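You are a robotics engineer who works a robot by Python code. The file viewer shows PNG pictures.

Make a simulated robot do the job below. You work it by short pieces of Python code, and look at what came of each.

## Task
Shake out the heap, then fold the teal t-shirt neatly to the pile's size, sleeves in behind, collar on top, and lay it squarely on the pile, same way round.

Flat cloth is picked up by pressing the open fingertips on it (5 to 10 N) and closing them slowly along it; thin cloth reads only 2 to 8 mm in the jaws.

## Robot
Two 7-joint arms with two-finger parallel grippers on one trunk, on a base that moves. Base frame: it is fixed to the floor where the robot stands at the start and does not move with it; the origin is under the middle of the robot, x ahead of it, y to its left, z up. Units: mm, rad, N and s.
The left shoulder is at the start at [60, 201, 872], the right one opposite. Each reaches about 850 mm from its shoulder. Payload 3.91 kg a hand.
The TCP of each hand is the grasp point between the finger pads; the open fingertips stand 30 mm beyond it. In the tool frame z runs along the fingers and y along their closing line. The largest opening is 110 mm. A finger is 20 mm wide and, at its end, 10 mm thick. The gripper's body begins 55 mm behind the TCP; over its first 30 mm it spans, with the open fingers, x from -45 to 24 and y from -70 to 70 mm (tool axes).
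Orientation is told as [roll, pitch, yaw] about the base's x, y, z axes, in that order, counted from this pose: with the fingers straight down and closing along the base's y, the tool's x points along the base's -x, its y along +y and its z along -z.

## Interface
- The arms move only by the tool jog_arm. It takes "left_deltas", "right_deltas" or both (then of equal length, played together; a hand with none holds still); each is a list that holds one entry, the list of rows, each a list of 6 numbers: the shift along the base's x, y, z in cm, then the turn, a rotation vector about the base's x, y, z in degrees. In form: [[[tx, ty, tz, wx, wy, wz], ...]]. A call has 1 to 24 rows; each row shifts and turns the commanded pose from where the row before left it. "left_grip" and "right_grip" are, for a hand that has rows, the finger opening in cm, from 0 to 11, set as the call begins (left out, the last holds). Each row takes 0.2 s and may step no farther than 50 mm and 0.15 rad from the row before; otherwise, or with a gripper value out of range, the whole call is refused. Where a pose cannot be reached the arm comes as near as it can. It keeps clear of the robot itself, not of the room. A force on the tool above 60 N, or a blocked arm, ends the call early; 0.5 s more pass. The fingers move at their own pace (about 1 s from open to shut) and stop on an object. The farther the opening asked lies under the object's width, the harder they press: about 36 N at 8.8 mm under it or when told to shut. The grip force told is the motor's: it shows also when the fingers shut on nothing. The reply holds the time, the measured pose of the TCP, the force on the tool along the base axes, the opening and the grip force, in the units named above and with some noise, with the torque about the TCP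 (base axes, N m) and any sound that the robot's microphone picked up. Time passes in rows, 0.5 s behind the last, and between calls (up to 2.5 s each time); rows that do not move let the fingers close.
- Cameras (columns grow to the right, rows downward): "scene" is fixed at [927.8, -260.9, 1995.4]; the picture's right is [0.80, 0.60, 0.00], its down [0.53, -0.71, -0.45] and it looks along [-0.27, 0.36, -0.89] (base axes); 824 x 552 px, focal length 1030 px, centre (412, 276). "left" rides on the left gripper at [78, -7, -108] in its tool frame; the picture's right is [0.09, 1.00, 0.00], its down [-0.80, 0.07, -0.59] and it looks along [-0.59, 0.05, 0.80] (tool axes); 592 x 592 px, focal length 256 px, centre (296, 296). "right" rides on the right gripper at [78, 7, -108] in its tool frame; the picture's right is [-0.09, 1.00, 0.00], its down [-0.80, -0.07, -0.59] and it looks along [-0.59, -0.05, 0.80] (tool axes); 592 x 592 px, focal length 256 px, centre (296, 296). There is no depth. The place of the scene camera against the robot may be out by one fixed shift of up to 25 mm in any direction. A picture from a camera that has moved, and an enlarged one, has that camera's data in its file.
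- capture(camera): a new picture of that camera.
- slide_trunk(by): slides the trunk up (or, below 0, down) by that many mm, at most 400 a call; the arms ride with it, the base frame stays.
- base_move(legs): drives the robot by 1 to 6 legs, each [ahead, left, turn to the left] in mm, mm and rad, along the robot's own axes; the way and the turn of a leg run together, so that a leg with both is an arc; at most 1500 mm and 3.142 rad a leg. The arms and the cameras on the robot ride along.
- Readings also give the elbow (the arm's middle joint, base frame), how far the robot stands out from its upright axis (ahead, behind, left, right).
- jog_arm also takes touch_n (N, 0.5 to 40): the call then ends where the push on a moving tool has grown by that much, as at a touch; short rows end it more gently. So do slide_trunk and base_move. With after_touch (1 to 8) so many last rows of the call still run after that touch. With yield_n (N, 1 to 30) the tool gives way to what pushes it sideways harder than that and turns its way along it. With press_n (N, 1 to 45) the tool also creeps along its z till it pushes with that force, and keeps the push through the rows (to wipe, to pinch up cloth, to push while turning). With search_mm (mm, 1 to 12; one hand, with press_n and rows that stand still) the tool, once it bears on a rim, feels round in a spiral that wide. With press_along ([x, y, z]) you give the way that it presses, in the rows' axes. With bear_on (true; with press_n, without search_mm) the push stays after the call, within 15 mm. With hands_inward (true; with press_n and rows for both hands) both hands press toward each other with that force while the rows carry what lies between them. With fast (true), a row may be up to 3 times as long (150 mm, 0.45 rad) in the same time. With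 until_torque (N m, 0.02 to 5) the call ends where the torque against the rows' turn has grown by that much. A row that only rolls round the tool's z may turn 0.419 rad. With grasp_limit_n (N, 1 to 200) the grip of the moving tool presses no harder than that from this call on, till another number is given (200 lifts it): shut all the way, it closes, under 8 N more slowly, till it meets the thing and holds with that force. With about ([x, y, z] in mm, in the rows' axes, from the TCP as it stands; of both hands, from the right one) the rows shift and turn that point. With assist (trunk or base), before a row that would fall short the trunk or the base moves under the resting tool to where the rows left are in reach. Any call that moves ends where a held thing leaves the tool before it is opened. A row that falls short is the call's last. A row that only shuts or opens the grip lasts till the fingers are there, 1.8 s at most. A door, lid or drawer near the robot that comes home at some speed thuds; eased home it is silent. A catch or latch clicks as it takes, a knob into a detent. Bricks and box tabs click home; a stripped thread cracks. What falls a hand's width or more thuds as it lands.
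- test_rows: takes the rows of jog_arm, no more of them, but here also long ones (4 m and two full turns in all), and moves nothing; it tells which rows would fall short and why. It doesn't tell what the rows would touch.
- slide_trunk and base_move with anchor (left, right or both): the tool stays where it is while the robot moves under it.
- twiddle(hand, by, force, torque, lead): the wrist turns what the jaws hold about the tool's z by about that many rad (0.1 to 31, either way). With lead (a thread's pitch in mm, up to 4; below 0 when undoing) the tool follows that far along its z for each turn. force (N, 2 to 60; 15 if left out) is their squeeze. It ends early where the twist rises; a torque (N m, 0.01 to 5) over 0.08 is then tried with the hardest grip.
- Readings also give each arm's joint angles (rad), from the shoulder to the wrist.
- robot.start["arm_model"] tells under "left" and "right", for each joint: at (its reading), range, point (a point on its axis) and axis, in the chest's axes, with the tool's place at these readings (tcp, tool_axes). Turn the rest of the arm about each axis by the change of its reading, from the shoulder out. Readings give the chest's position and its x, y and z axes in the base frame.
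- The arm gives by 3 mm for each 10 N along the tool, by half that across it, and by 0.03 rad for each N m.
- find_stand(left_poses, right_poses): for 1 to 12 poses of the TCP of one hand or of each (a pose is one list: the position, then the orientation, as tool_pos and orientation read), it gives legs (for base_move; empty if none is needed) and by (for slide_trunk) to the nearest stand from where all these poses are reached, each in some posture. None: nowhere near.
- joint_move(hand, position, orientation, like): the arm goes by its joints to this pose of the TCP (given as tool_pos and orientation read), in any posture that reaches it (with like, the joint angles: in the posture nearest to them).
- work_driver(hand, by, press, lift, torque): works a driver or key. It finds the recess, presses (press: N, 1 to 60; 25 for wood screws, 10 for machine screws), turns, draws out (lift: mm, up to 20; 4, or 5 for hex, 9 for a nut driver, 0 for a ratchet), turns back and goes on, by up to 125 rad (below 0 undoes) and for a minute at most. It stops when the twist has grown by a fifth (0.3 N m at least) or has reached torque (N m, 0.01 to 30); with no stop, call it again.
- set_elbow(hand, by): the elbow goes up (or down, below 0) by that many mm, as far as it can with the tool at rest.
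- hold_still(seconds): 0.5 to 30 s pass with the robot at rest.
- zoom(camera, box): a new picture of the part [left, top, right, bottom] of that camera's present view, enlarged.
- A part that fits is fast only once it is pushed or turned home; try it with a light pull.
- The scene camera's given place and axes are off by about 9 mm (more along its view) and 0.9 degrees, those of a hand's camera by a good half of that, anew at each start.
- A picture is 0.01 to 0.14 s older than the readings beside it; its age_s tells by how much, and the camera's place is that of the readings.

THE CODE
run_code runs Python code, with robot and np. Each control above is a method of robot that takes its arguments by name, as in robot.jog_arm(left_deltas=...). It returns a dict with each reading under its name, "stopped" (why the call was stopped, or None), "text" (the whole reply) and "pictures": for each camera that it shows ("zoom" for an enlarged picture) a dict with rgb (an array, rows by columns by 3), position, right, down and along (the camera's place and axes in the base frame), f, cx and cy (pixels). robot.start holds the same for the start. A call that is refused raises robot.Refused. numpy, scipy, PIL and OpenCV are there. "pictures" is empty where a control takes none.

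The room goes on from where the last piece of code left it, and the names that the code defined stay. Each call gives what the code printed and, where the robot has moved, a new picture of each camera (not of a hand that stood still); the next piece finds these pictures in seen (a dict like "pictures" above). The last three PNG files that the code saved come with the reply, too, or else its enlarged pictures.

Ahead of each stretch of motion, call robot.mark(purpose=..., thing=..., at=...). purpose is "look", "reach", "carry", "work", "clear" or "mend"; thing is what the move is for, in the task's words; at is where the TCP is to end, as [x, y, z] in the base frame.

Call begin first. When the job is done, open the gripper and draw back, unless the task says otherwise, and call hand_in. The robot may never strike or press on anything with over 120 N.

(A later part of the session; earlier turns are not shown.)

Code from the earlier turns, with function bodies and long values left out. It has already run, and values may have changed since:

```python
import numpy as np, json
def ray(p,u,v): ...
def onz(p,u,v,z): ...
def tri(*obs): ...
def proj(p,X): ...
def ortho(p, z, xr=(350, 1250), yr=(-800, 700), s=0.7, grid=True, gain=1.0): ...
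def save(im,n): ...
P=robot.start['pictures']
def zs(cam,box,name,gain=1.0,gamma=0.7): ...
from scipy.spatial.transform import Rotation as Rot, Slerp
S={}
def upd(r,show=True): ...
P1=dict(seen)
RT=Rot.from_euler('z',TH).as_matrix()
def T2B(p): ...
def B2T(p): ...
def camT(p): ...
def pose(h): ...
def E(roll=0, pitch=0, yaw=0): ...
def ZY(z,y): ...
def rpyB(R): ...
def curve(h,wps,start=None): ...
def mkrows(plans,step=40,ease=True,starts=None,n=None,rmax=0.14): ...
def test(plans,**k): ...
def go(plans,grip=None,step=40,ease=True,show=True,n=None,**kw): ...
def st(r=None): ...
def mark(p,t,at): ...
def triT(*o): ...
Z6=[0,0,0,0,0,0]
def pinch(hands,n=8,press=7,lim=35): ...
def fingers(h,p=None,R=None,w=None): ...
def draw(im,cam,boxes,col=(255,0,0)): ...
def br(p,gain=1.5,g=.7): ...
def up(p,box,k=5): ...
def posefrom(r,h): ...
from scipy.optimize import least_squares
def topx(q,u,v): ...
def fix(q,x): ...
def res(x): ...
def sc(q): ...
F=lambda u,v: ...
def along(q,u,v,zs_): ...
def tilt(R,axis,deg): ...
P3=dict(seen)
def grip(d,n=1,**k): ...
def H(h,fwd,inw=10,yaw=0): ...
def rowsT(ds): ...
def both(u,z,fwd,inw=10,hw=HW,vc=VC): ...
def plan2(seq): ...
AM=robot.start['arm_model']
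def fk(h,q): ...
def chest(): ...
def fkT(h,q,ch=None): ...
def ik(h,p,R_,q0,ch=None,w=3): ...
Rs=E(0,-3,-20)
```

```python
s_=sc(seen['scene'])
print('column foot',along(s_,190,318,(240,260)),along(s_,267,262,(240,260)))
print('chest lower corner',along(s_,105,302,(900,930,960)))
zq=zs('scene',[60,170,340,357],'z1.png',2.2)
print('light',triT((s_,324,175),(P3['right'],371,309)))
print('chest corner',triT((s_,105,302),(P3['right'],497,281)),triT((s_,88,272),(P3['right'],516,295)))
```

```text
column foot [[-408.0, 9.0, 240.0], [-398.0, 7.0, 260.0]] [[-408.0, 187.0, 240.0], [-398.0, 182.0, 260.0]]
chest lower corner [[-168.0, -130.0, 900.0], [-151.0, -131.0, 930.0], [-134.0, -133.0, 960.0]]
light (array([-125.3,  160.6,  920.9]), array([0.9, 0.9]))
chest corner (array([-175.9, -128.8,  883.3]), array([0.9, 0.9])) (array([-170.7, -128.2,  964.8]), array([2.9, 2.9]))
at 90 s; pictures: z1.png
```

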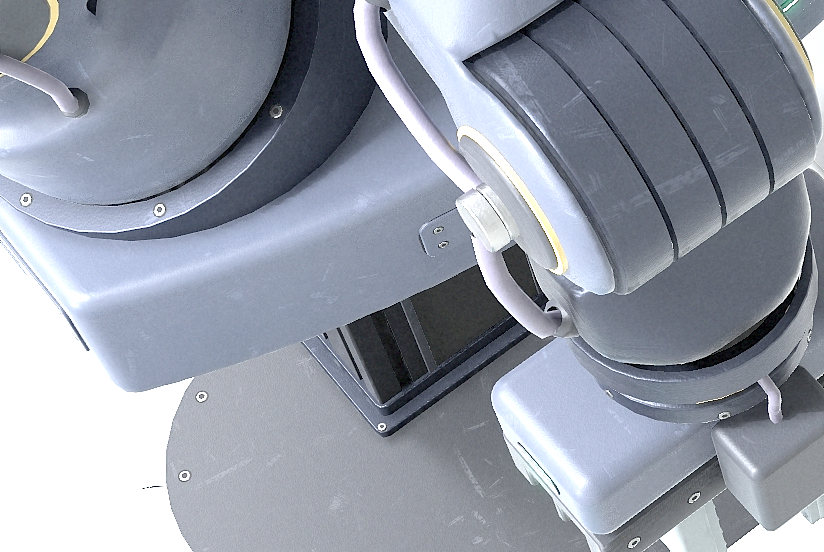

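```python
def drive_to(u,v,hd,**k):
    c,Rc=chest();th0=np.arctan2(Rc[1,0],Rc[0,0]);dth=np.radians(hd)-th0
    d=np.array([u-c[0],v-c[1]]);a=th0+dth/2
    leg=[float(np.cos(a)*d[0]+np.sin(a)*d[1]),float(-np.sin(a)*d[0]+np.cos(a)*d[1]),float(dth)]
    print('leg',np.round(leg,3));r=upd(robot.base_move(legs=[leg],**k),False);st(r);c,Rc=chest();print('heading',np.degrees(np.arctan2(Rc[1,0],Rc[0,0])).round(1));return r
mark('reach','left hem corner and left sleeve of the teal t-shirt',(450,385,840))
r=go({'left':[((50,286,880),pose('left')[1]),((120,300,1060),E(0,-10,-12))]},step=42,show=False)
r=drive_to(-200,130,7.6)
```

```text
leg [103.955  23.798   0.131]
t 93.5 stopped: None []
  left [ 193.1  385.  1058.4] z [ 0.17 -0.02 -0.99] y [ 0.07  1.   -0.  ] F [-0.2  0.1 -0.2] w 50.2 gf 0.0 q [0.87, 0.66, 1.33, 2.0, 2.05, -1.22, -2.44]
  right [ 225.3   65.4 1129.9] z [ 0.07  0.01 -1.  ] y [-0.13  0.99 -0.  ] F [-0.1 -0.   0.2] w 27.8 gf 0.0 q [-1.32, 0.63, -1.28, 1.81, 0.27, 1.1, -0.01]
  chest [-199.  130. 1132.]
heading 7.6
at 93 s; pictures: scene, right, left
```

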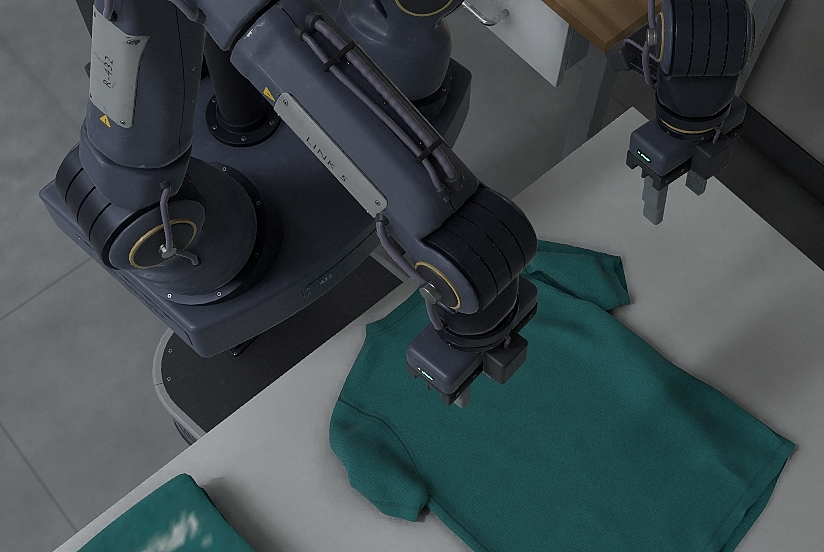

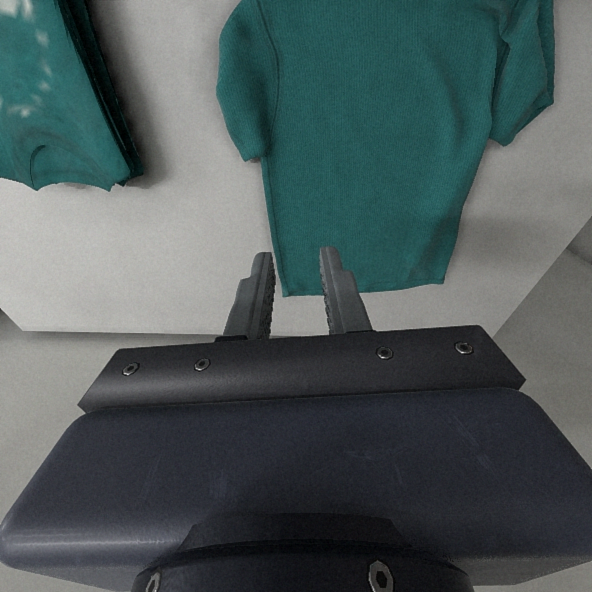

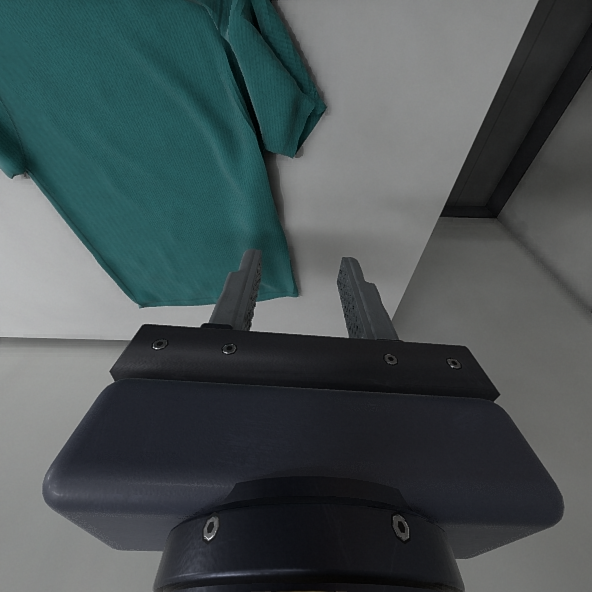

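```python
SA=np.radians(7.6);SO=np.array([14.,158.,0.]);RS=Rot.from_euler('z',SA).as_matrix()
def S2T(p): return RS@np.asarray(p,float)+SO
def T2S(p): return RS.T@(np.asarray(p,float)-SO)
def camS(p):
    q=camT(p);q['position']=T2S(q['position'])
    for k in('right','down','along'): q[k]=RS.T@q[k]
    return q
def ES(roll=0,pitch=0,yaw=0): return RS@E(roll,pitch,yaw)
def cap(c): 
    p=robot.capture(camera=c)['pictures'][c]; return sc(p) if c=='scene' else p
def oS(p,name,z=805,gain=1.7,xr=(-40,540),yr=(-290,290),s=1.5):
    save(ortho(camS(p),z,xr=xr,yr=yr,s=s,gain=gain),name)
P6=dict(seen)
oS(sc(P6['scene']),'o0.png');oS(P6['left'],'o1.png',gain=2);oS(P6['right'],'o2.png')
for n,a,b,c in[('hemL',(299,296),(444,283),(795,444)),('cuffL',(326,108),(553,103),(620,257)),('hemR',(139,307),(283,296),None)]:
    o=[(P6['left'],*a),(P6['right'],*b)]+([(sc(P6['scene']),*c)] if c else [])
    X,e=triT(*o);print(n,np.round(T2S(X),1),e,[np.round(T2S(B2T(onz(*q,804)))).tolist() for q in o])
```

```text
hemL [474.4 171.  800.8] [0.8 1.3 0.8] [[472.0, 171.0, 804.0], [470.0, 169.0, 804.0], [475.0, 169.0, 804.0]]
cuffL [173.5 233.7 801.1] [2.9 2.2 0.8] [[176.0, 234.0, 804.0], [171.0, 230.0, 804.0], [173.0, 232.0, 804.0]]
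hemR [ 479.8 -174.3  795.7] [0.1 0.1] [[471.0, -165.0, 804.0], [473.0, -173.0, 804.0]]
at 93 s; pictures: o0.png, o1.png, o2.png
```

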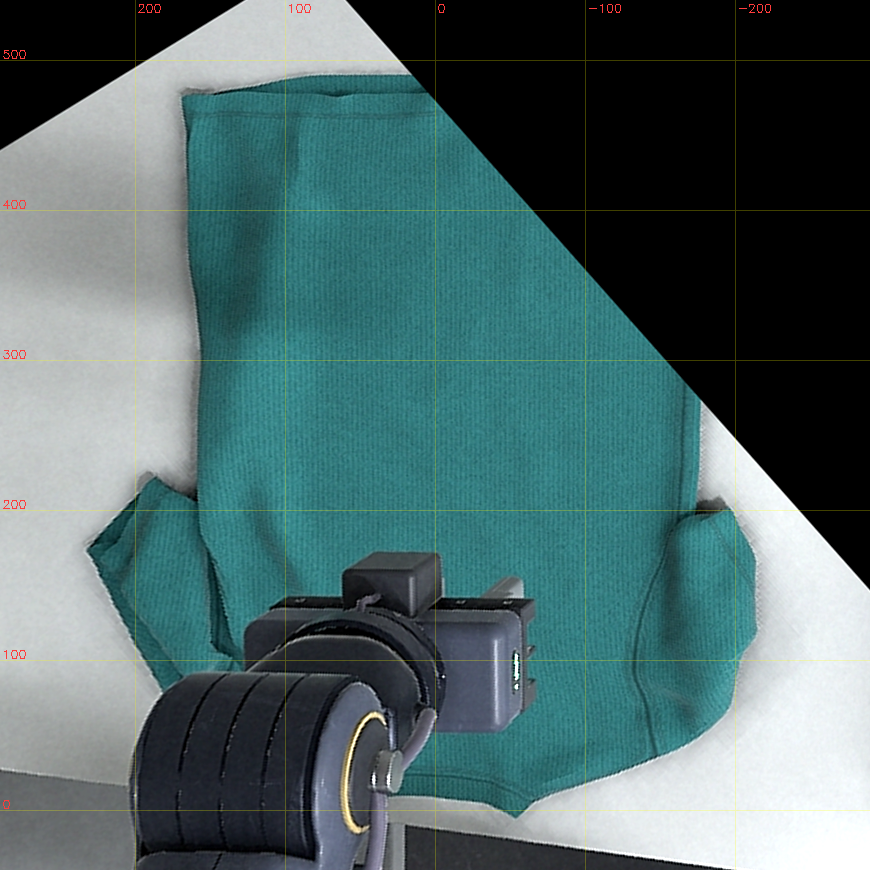

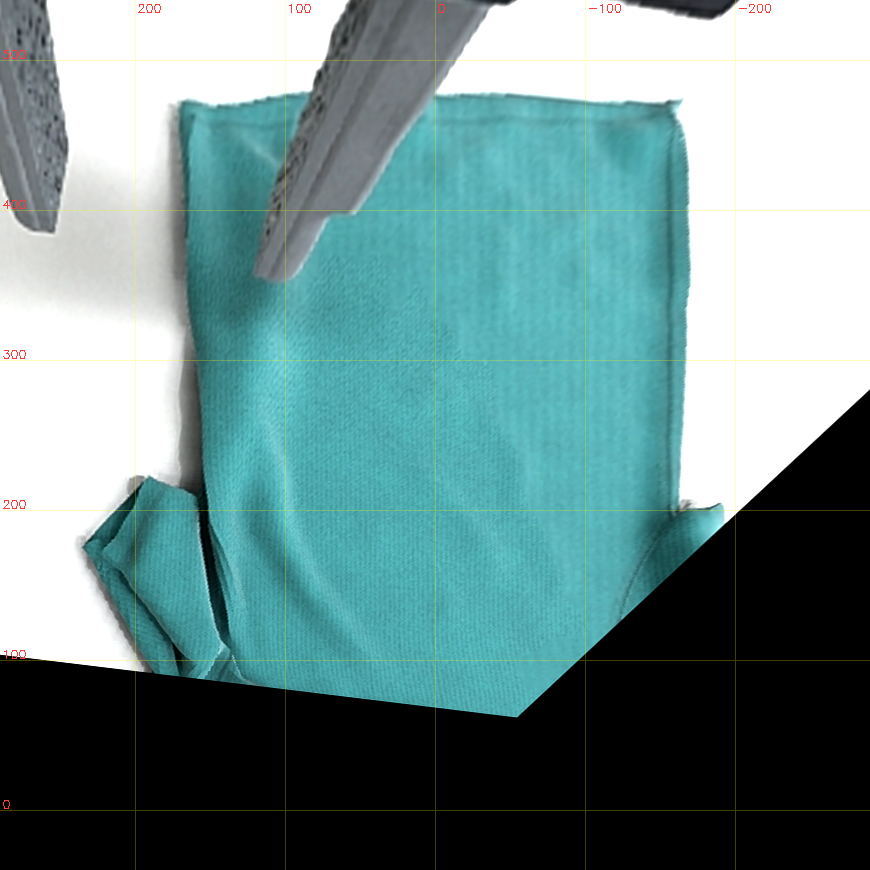

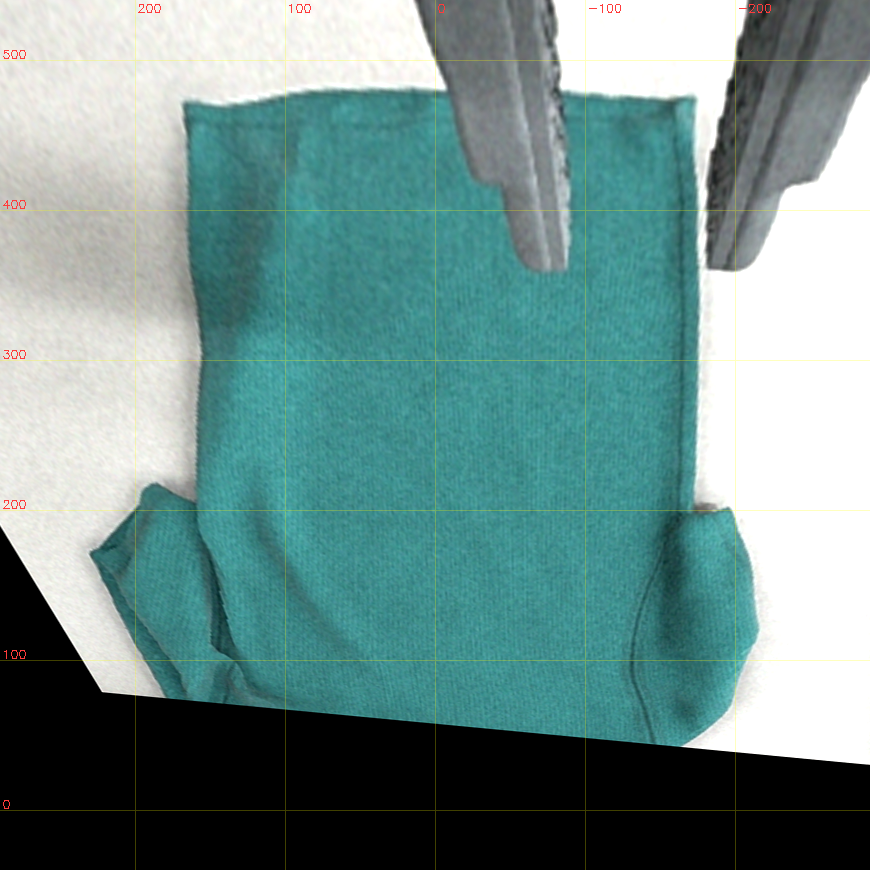

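```python
def RR(roll,pitch,yaw=0):
    # pitch about the shirt's cross axis first, then roll about its long axis
    return RS@Rot.from_euler('x',roll,degrees=True).as_matrix()@E(0,pitch,yaw)
def tip(a,l,z,R): return (S2T((a,l,z))-30*R[:,2],R)
def tipS(h):
    p,R=pose(h);return np.round(T2S(p+30*R[:,2]),1)
PF,PN=-25,6
farW=[tip(457,160,900,RR(-3,PF)),tip(457,160,804,RR(-3,PF)),tip(457,135,832,RR(5,PF)),tip(457,100,852,RR(18,PF)),tip(457,70,842,RR(32,PF)),tip(457,55,824,RR(40,PF))]
nearW=[tip(105,185,900,RR(-7,PN)),tip(105,185,806,RR(-7,PN)),tip(105,148,845,RR(3,PN)),tip(105,100,872,RR(18,PN)),tip(105,58,855,RR(32,PN)),tip(105,38,830,RR(40,PN))]
test({'left':farW,'right':nearW})
test({'left':farW});test({'right':nearW})
for q0 in(S['left_joint angles'],[0.3,1.0,0,1.0,0.3,1.0,-0.4]):
    q=np.array(q0)
    for w in farW:
        q,e=ik('left',*w,q);print(np.round(q,2),round(e,1),np.round(T2S(fkT('left',q)[2][3])))
q=np.array(S['right_joint angles'])
for w in nearW:
    q,e=ik('right',*w,q);print('R',np.round(q,2),round(e,1),np.round(T2S(fkT('right',q)[2][3])))
```

```text
23 rows; every row is in reach
18 rows; every row is in reach
23 rows; right hand would fall short: row 8, 9, 10, 11, 12, 13, 14 (row 8: the arm would meet the other arm; short by 30.0 mm and 0.017 rad; another posture of the arm reaches the last pose; with assist the robot looks for a place from which the rows are in reach)
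[ 0.45  1.23  0.95  1.31  1.52 -0.98 -2.28] 0.1 [ 131.  371. 1189.]
[ 0.47  1.4   0.85  1.25  1.38 -0.85 -2.23] 0.0 [ 141.  363. 1134.]
[ 0.33  1.37  0.82  1.25  1.35 -0.99 -2.15] 0.0 [ 157.  327. 1158.]
[ 0.12  1.41  0.75  1.15  1.31 -1.2  -2.11] 0.0 [ 175.  259. 1170.]
[-0.07  1.54  0.65  0.94  1.27 -1.36 -2.14] 0.0 [ 181.  181. 1149.]
[-0.18  1.67  0.6   0.76  1.25 -1.43 -2.2 ] 0.0 [ 175.  133. 1120.]
[-0.31  1.05 -0.46  1.31  0.17  0.41 -0.05] 0.1 [ 124.  175. 1319.]
[-0.21  1.24 -0.4   1.25  0.18  0.26 -0.08] 0.0 [ 157.  177. 1256.]
[-0.43  1.29 -0.61  1.25  0.17  0.34  0.09] 0.0 [ 139.  106. 1267.]
[-0.66  1.44 -0.84  1.15  0.11  0.52  0.31] 0.0 [ 109.   24. 1243.]
[-0.75  1.66 -0.98  0.94  0.03  0.76  0.49] 0.0 [  90.  -24. 1182.]
[-0.74  1.8  -1.04  0.76 -0.02  0.92  0.57] 0.0 [  88.  -32. 1136.]
R [-1.4   1.39 -0.77  1.37  0.67  1.15  0.55] 0.1 [ -98.   85. 1302.]
R [-1.34  1.57 -0.7   1.33  0.74  0.99  0.52] 0.0 [ -77.  107. 1246.]
R [-1.28  1.33 -0.64  1.64  0.82  0.79  0.26] 0.0 [ -61.   66. 1316.]
R [-1.01  1.05 -0.48  1.94  1.01  0.54 -0.23] 0.1 [ 1.000e+00 -2.500e+01  1.374e+03]
R [-0.68  1.03 -0.39  2.1   1.49  0.57 -1.01] 0.1 [  69.  -89. 1358.]
R [-0.49  1.12 -0.38  2.1   1.64  0.7  -1.36] 0.0 [ 112. -116. 1321.]
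at 93 s; pictures: scene
```

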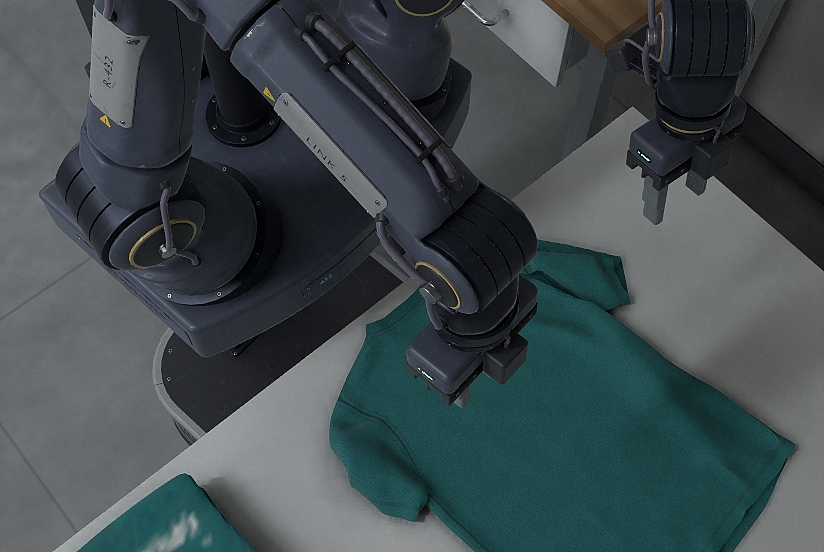

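```python
pl={'left':[tip(380,190,985,RR(-2,-20)),tip(450,162,868,RR(-3,PF))],'right':[tip(150,40,1010,RR(-2,2)),tip(107,183,868,RR(-7,PN))]}
test(pl)
mark('reach','left hem corner and left sleeve of the teal t-shirt',tip(457,160,803,RR(-3,PF))[0])
r=go(pl,grip={'left':42,'right':46},step=38)
P7=dict(seen)
```

```text
10 rows; every row is in reach
t 96.2 stopped: None ["left joints allow a turn about the tool's z of: [0.698, -5.585]", "right joints allow a turn about the tool's z of: [1.571, -4.538]"]
  left [425.5 377.2 895.3] z [ 0.43  0.01 -0.9 ] y [-0.13  0.99 -0.05] F [-0.2 -0.  -0.3] w 42.1 gf 0.0 q [0.46, 1.25, 0.88, 1.35, 1.48, -0.91, -2.23]
  right [ 97.  357.4 897.4] z [-0.09 -0.13 -0.99] y [-0.13  0.98 -0.12] F [-0.   0.2  0. ] w 45.8 gf 0.1 q [-1.38, 1.44, -0.74, 1.38, 0.69, 1.08, 0.53]
  chest [-199.  131. 1131.]
at 96 s; pictures: scene, right, left
```

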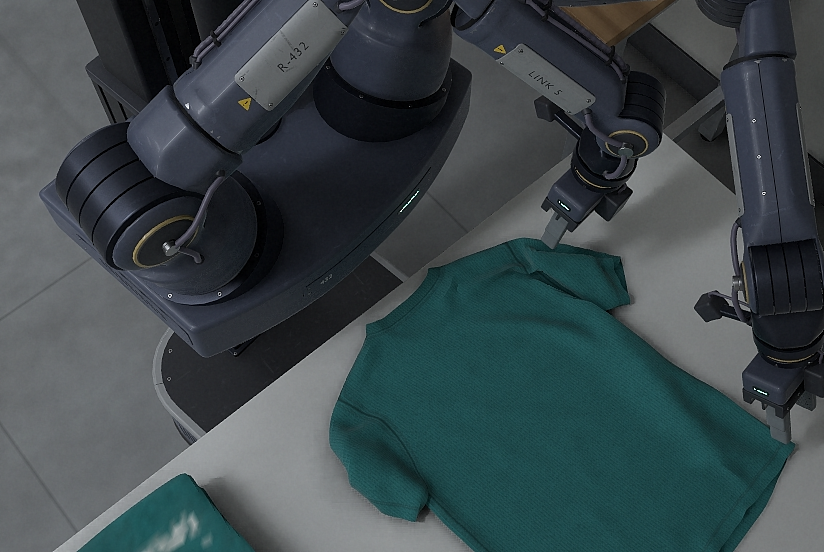

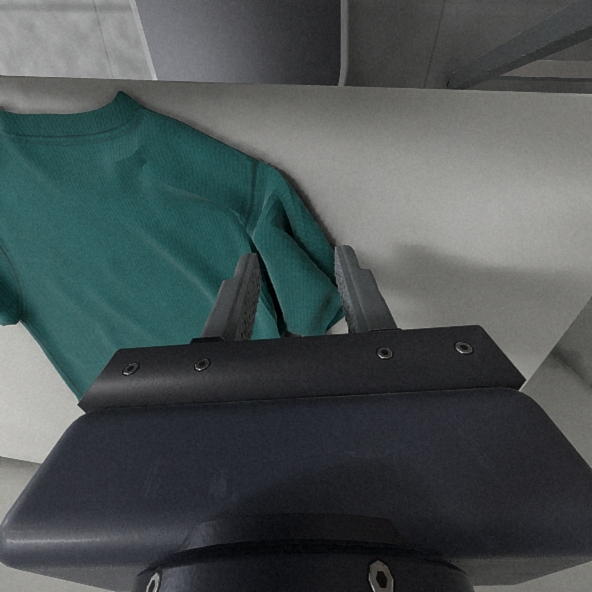

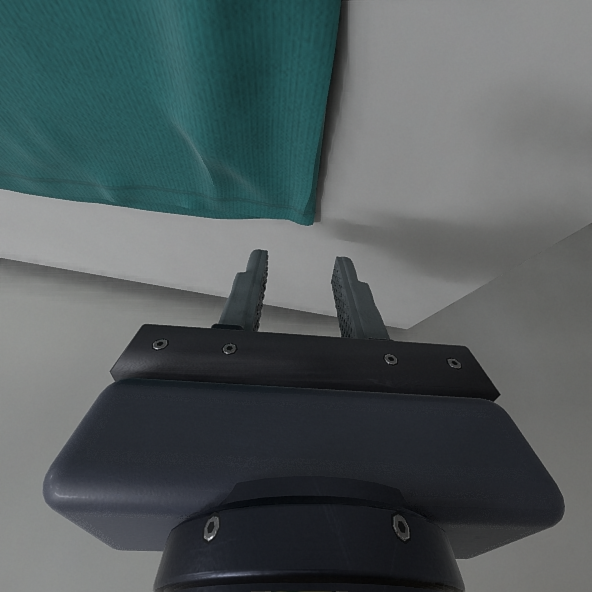

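```python
oS(P7['right'],'o1.png',z=808,xr=(-20,240),yr=(20,280),s=3,gain=2.2)
oS(P7['left'],'o2.png',z=804,xr=(300,540),yr=(20,260),s=3,gain=2.2)
oS(sc(robot.zoom(camera='scene',box=[410,200,660,370])['pictures']['zoom']),'o0.png',z=808,xr=(-20,240),yr=(20,280),s=3,gain=2.2)
print(tipS('left'),tipS('right'))
```

```text
[449.5 161.4 868.2] [105.4 183.  867.8]
at 96 s; pictures: o1.png, o2.png, o0.png
```

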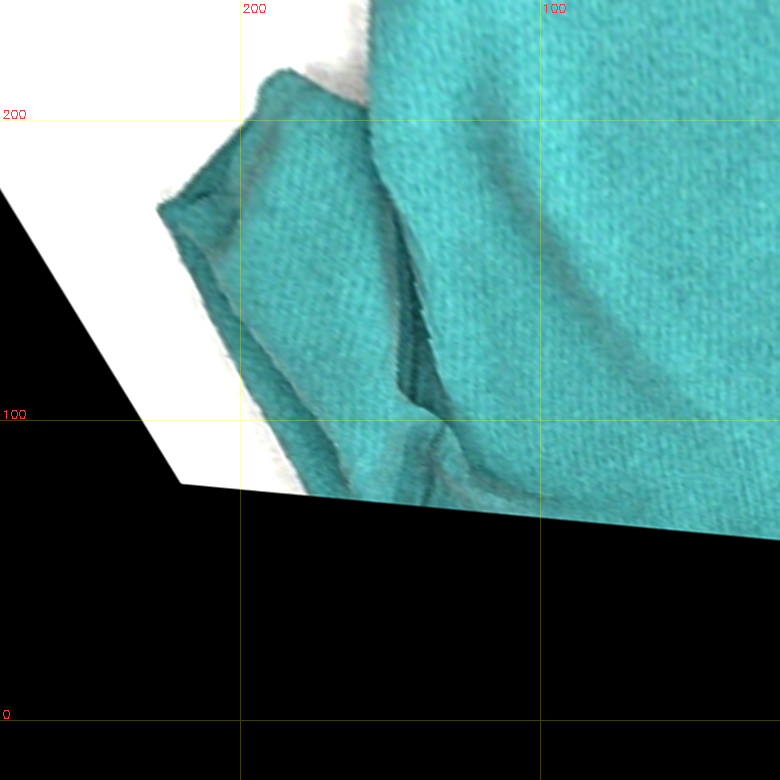

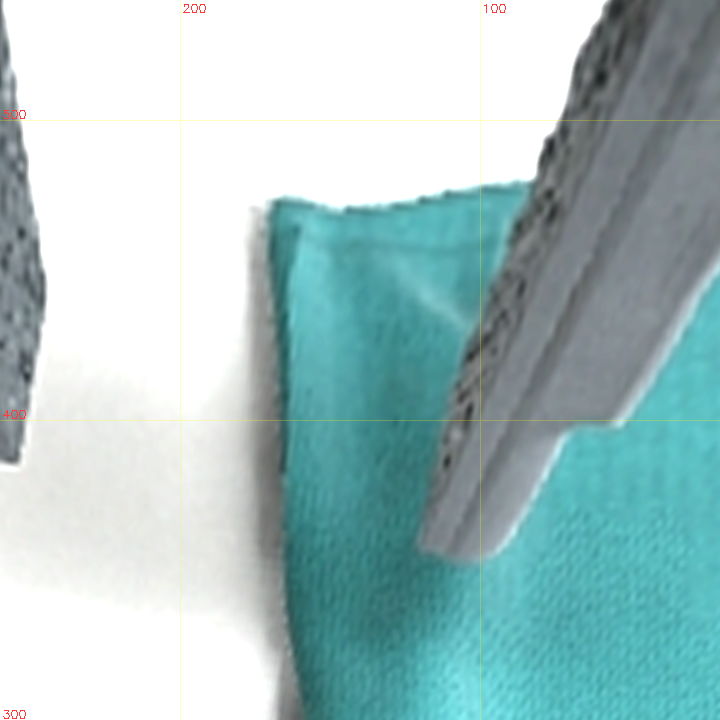

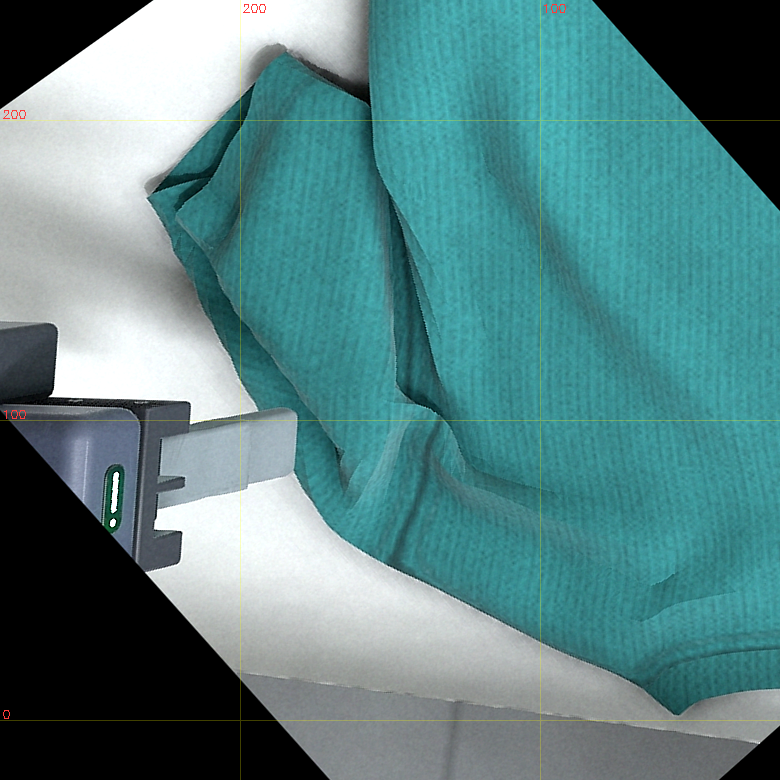

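```python
P7={c:cap(c) for c in('left','right')}
oS(P7['right'],'o1.png',z=808,xr=(-20,240),yr=(20,280),s=3,gain=2.2)
oS(P7['left'],'o2.png',z=804,xr=(300,540),yr=(20,260),s=3,gain=2.2)
```

```text
at 96 s; pictures: o1.png, o2.png
```

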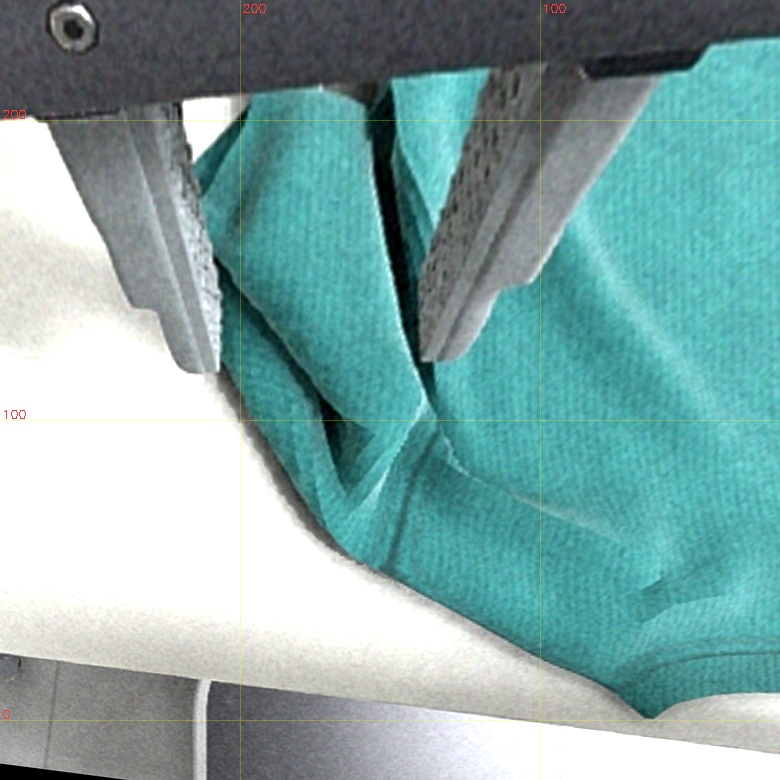

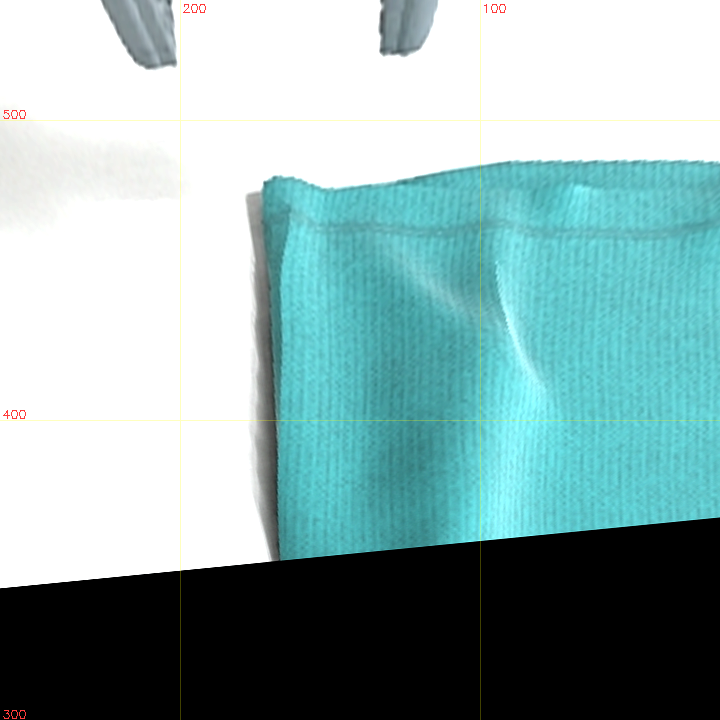

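```python
r=go({'left':[tip(462,167,814,RR(-3,PF))],'right':[tip(108,187,814,RR(-6,PN))]},step=20,show=False)
def press(hands,n=5,f=6):
    r=upd(robot.jog_arm(press_n=f,press_along=[0,0,-1],**{h+'_deltas':[[Z6]*n] for h in hands}),False);st(r);print([tipS(h) for h in hands]);return r
r=press(['left','right'],n=6)
```

```text
t 98.8 stopped: None ["left joints allow a turn about the tool's z of: [0.698, -5.585]", "right joints allow a turn about the tool's z of: [0.698, -4.538]"]
  left [436.8 384.6 832.8] z [ 0.43  0.01 -0.9 ] y [-0.13  0.99 -0.05] F [-1.6  0.1  6.4] w 42.1 gf 0.0 q [0.46, 1.38, 0.81, 1.23, 1.43, -0.82, -2.25]
  right [ 99.3 361.  834.2] z [-0.09 -0.11 -0.99] y [-0.13  0.99 -0.1 ] F [-1.7 -2.5  7.9] w 45.3 gf 0.1 q [-1.32, 1.56, -0.69, 1.33, 0.75, 0.97, 0.51]
  chest [-200.  130. 1132.]
[array([461.8, 167.4, 805.7]), array([108.4, 186.9, 804.5])]
at 99 s; pictures: scene, right, left
```

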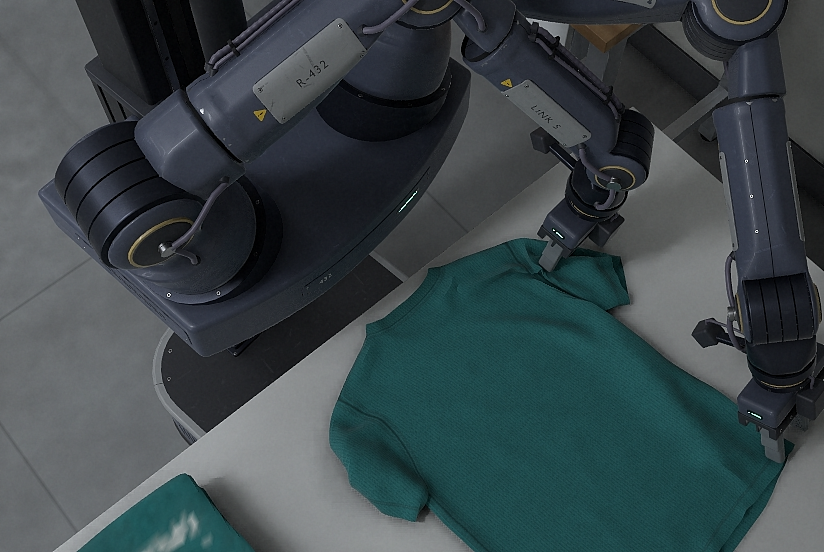

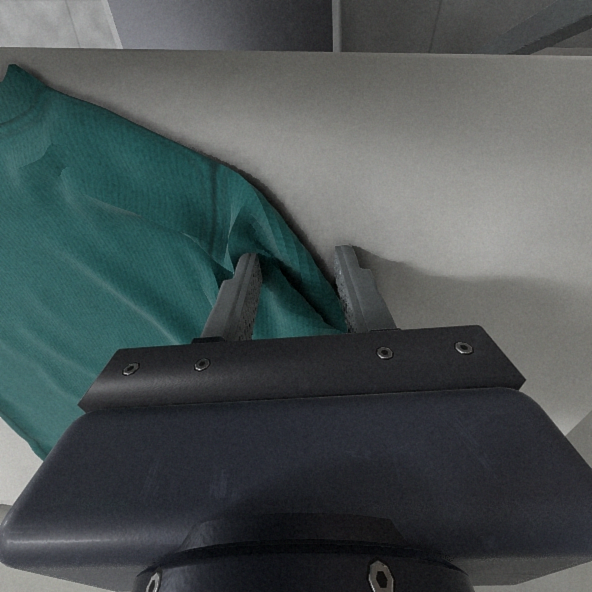

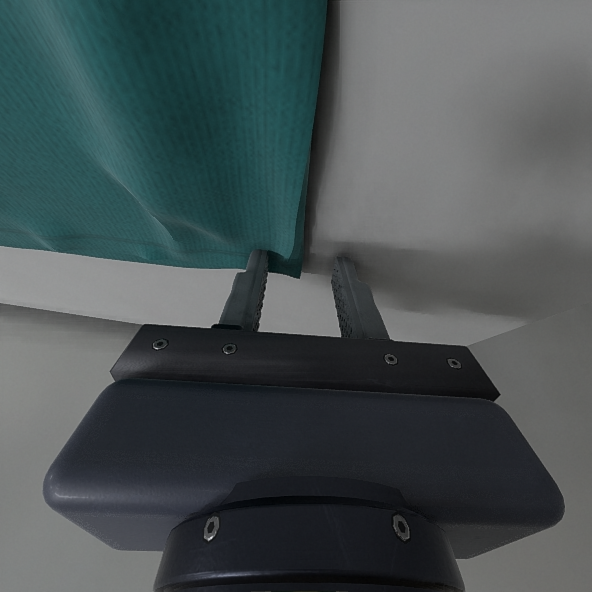

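```python
def rowsS(ds): return [np.r_[RT@RS@np.array(d,float)/10,0,0,0].round(4).tolist() for d in ds]
def pinch2(shift,f=6,lim=35,n=5,tail=2):
    a={}
    for h,d in shift.items():
        a[h+'_deltas']=[rowsS([np.array(d)/n]*n+[(0,0,0)]*tail)];a[h+'_grip']=0
    r=upd(robot.jog_arm(press_n=f,press_along=[0,0,-1],grasp_limit_n=lim,**a),False);st(r);print([tipS(h) for h in shift]);return r
r=pinch2({'left':(0,-17,0),'right':(0,-18,0)})
```

```text
t 100.4 stopped: None ["left joints allow a turn about the tool's z of: [0.698, -5.585]", "right joints allow a turn about the tool's z of: [0.873, -4.538]"]
  left [439.3 368.8 833.3] z [ 0.43  0.01 -0.9 ] y [-0.13  0.99 -0.05] F [-0.3  1.3  5.9] w 2.4 gf 36.0 q [0.42, 1.39, 0.81, 1.23, 1.42, -0.83, -2.22]
  right [102.  342.8 832.6] z [-0.09 -0.12 -0.99] y [-0.13  0.99 -0.11] F [-0.7  0.1  6. ] w 3.3 gf 36.3 q [-1.32, 1.54, -0.69, 1.4, 0.75, 0.93, 0.47]
  chest [-200.  130. 1132.]
[array([462.1, 151.2, 806.2]), array([108.6, 168.3, 802.9])]
at 101 s; pictures: scene, right, left
```

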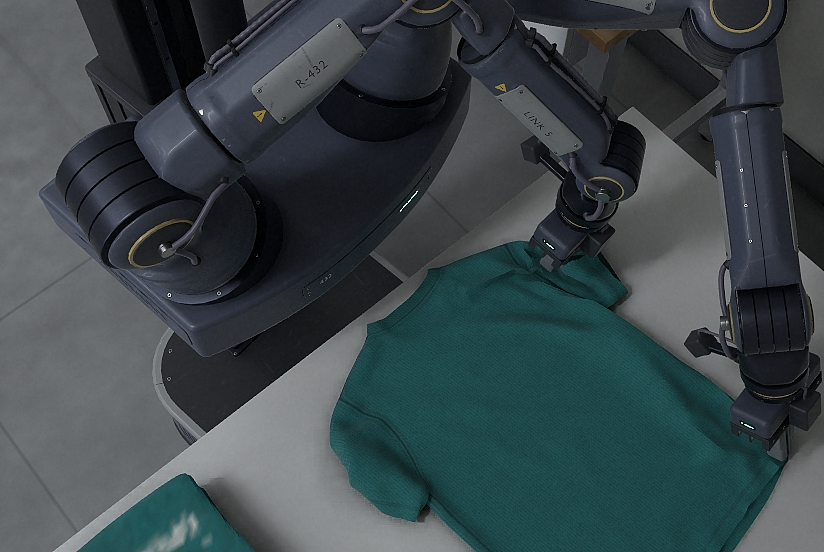

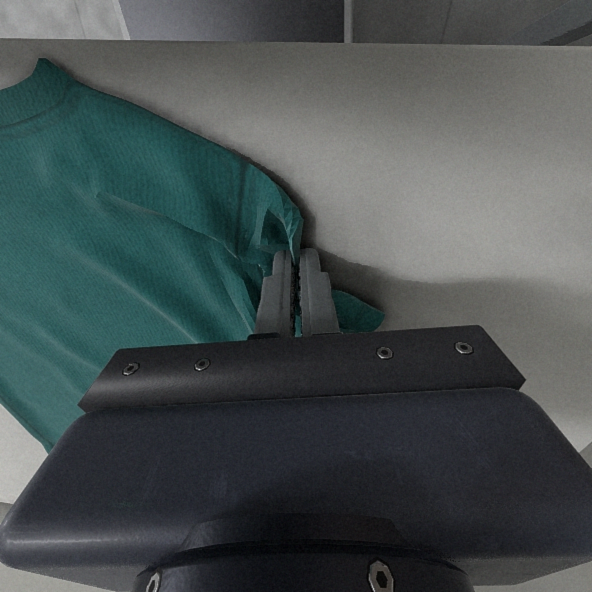

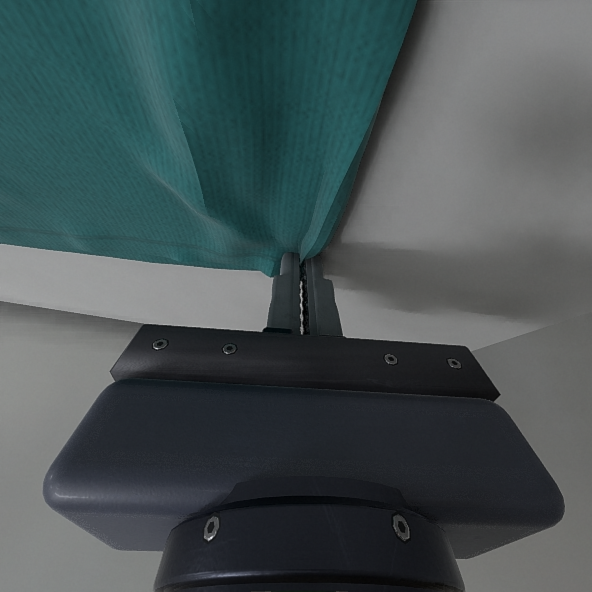

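```python
farW=[tip(463,139,834,RR(4,PF)),tip(464,105,854,RR(17,PF)),tip(464,76,846,RR(30,PF)),tip(464,62,834,RR(37,PF))]
nearW=[tip(107,152,842,RR(2,PN)),tip(105,106,870,RR(17,PN)),tip(104,66,858,RR(30,PN)),tip(104,48,840,RR(37,PN))]
pl={'left':farW,'right':nearW};test(pl,step=22)
mark('work','fold the left side and sleeve of the teal t-shirt in',farW[-1][0])
r=go(pl,step=22)
P8={c:cap(c) for c in('left','right','scene')}
oS(P8['scene'],'o0.png',z=810)
```

```text
12 rows; every row is in reach
t 104.1 stopped: None ["left joints allow a turn about the tool's z of: [0.698, -5.236]", "right joints allow a turn about the tool's z of: [4.189, -4.363]"]
  left [455.  262.1 853.1] z [ 0.35  0.6  -0.72] y [-0.11  0.79  0.6 ] F [ 0.1 -0.1 -0.5] w 2.2 gf 35.7 q [-0.17, 1.61, 0.56, 0.81, 1.32, -1.37, -2.18]
  right [115.5 201.5 862. ] z [-0.18  0.58 -0.79] y [-0.1   0.79  0.61] F [-0.1  0.3  0.3] w 3.3 gf 35.8 q [-0.25, 1.03, -0.02, 2.12, 1.51, 0.33, -1.28]
  chest [-198.  129. 1131.]
at 104 s; pictures: scene, right, left, o0.png
```

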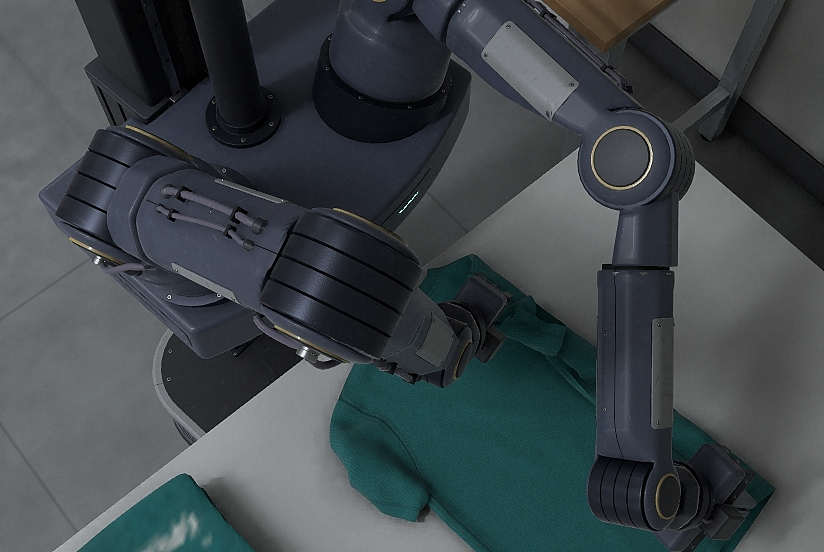

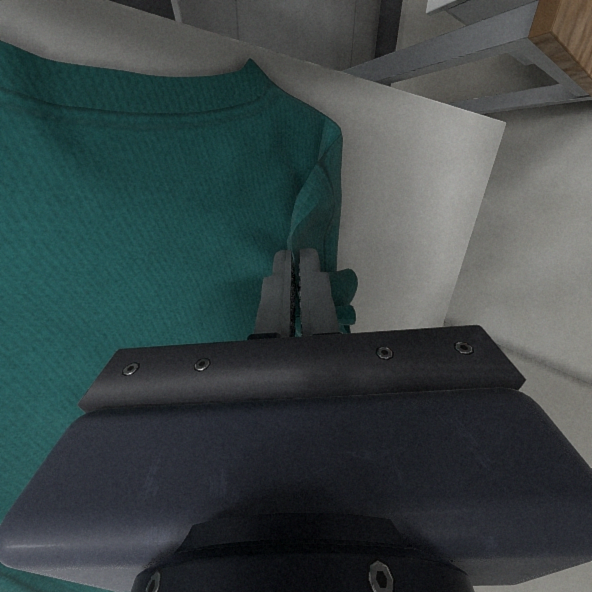

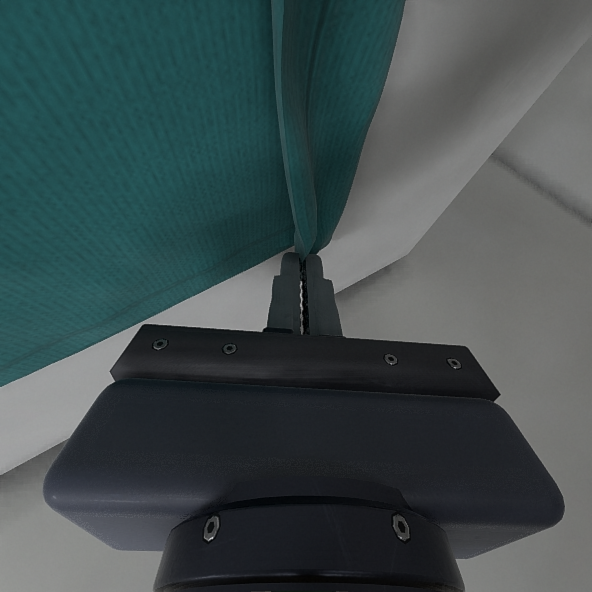

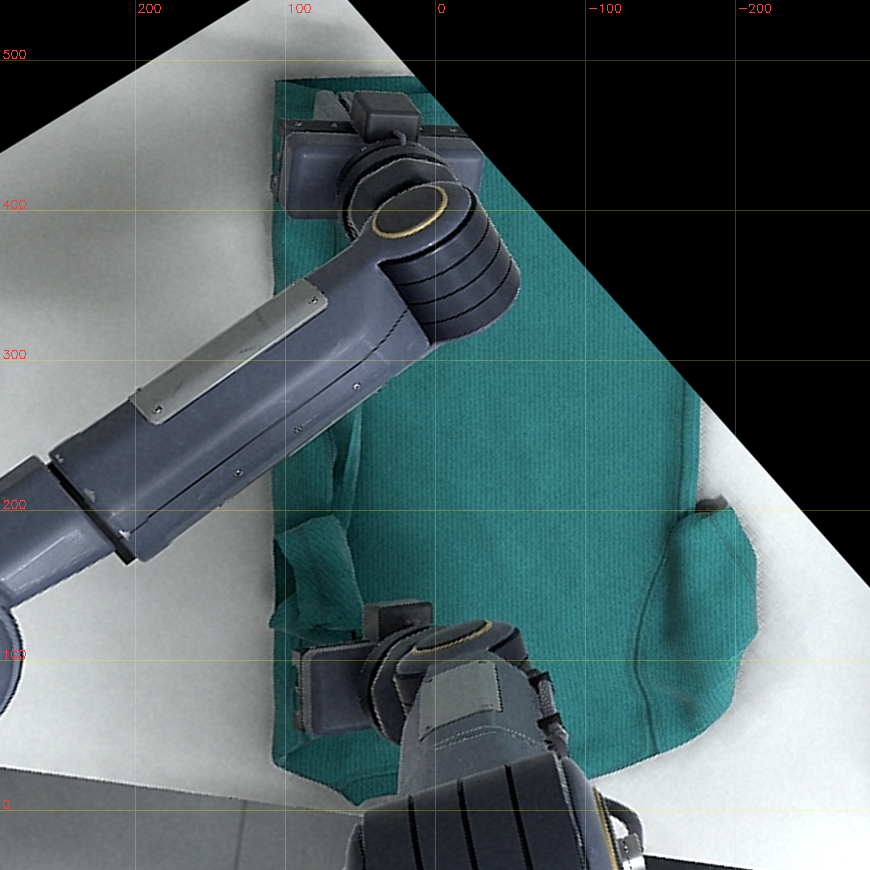

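```python
pl={'left':[tip(464,48,828,RR(40,PF)),tip(464,38,820,RR(41,PF))],'right':[tip(104,33,833,RR(40,PN)),tip(104,22,824,RR(42,PN))]};test(pl,step=12)
r=go(pl,step=12)
P8={c:cap(c) for c in('left','right','scene')}
oS(P8['scene'],'o0.png',z=810)
print(tipS('left'),tipS('right'))
```

```text
3 rows; every row is in reach
t 105.2 stopped: None ["left joints allow a turn about the tool's z of: [0.698, -5.236]", "right joints allow a turn about the tool's z of: [4.363, -4.014]"]
  left [458.9 237.2 840. ] z [ 0.34  0.65 -0.68] y [-0.1   0.74  0.66] F [-0.   0.2 -0.9] w 2.2 gf 36.1 q [-0.26, 1.73, 0.54, 0.61, 1.32, -1.41, -2.25]
  right [120.8 174.2 845.9] z [-0.2   0.64 -0.74] y [-0.1   0.74  0.67] F [-0.5  0.3  0.3] w 3.3 gf 36.0 q [-0.11, 1.07, -0.04, 2.11, 1.46, 0.43, -1.41]
  chest [-198.  128. 1131.]
[464.1  37.6 819.6] [104.7  21.9 823.7]
at 106 s; pictures: scene, right, left, o0.png
```

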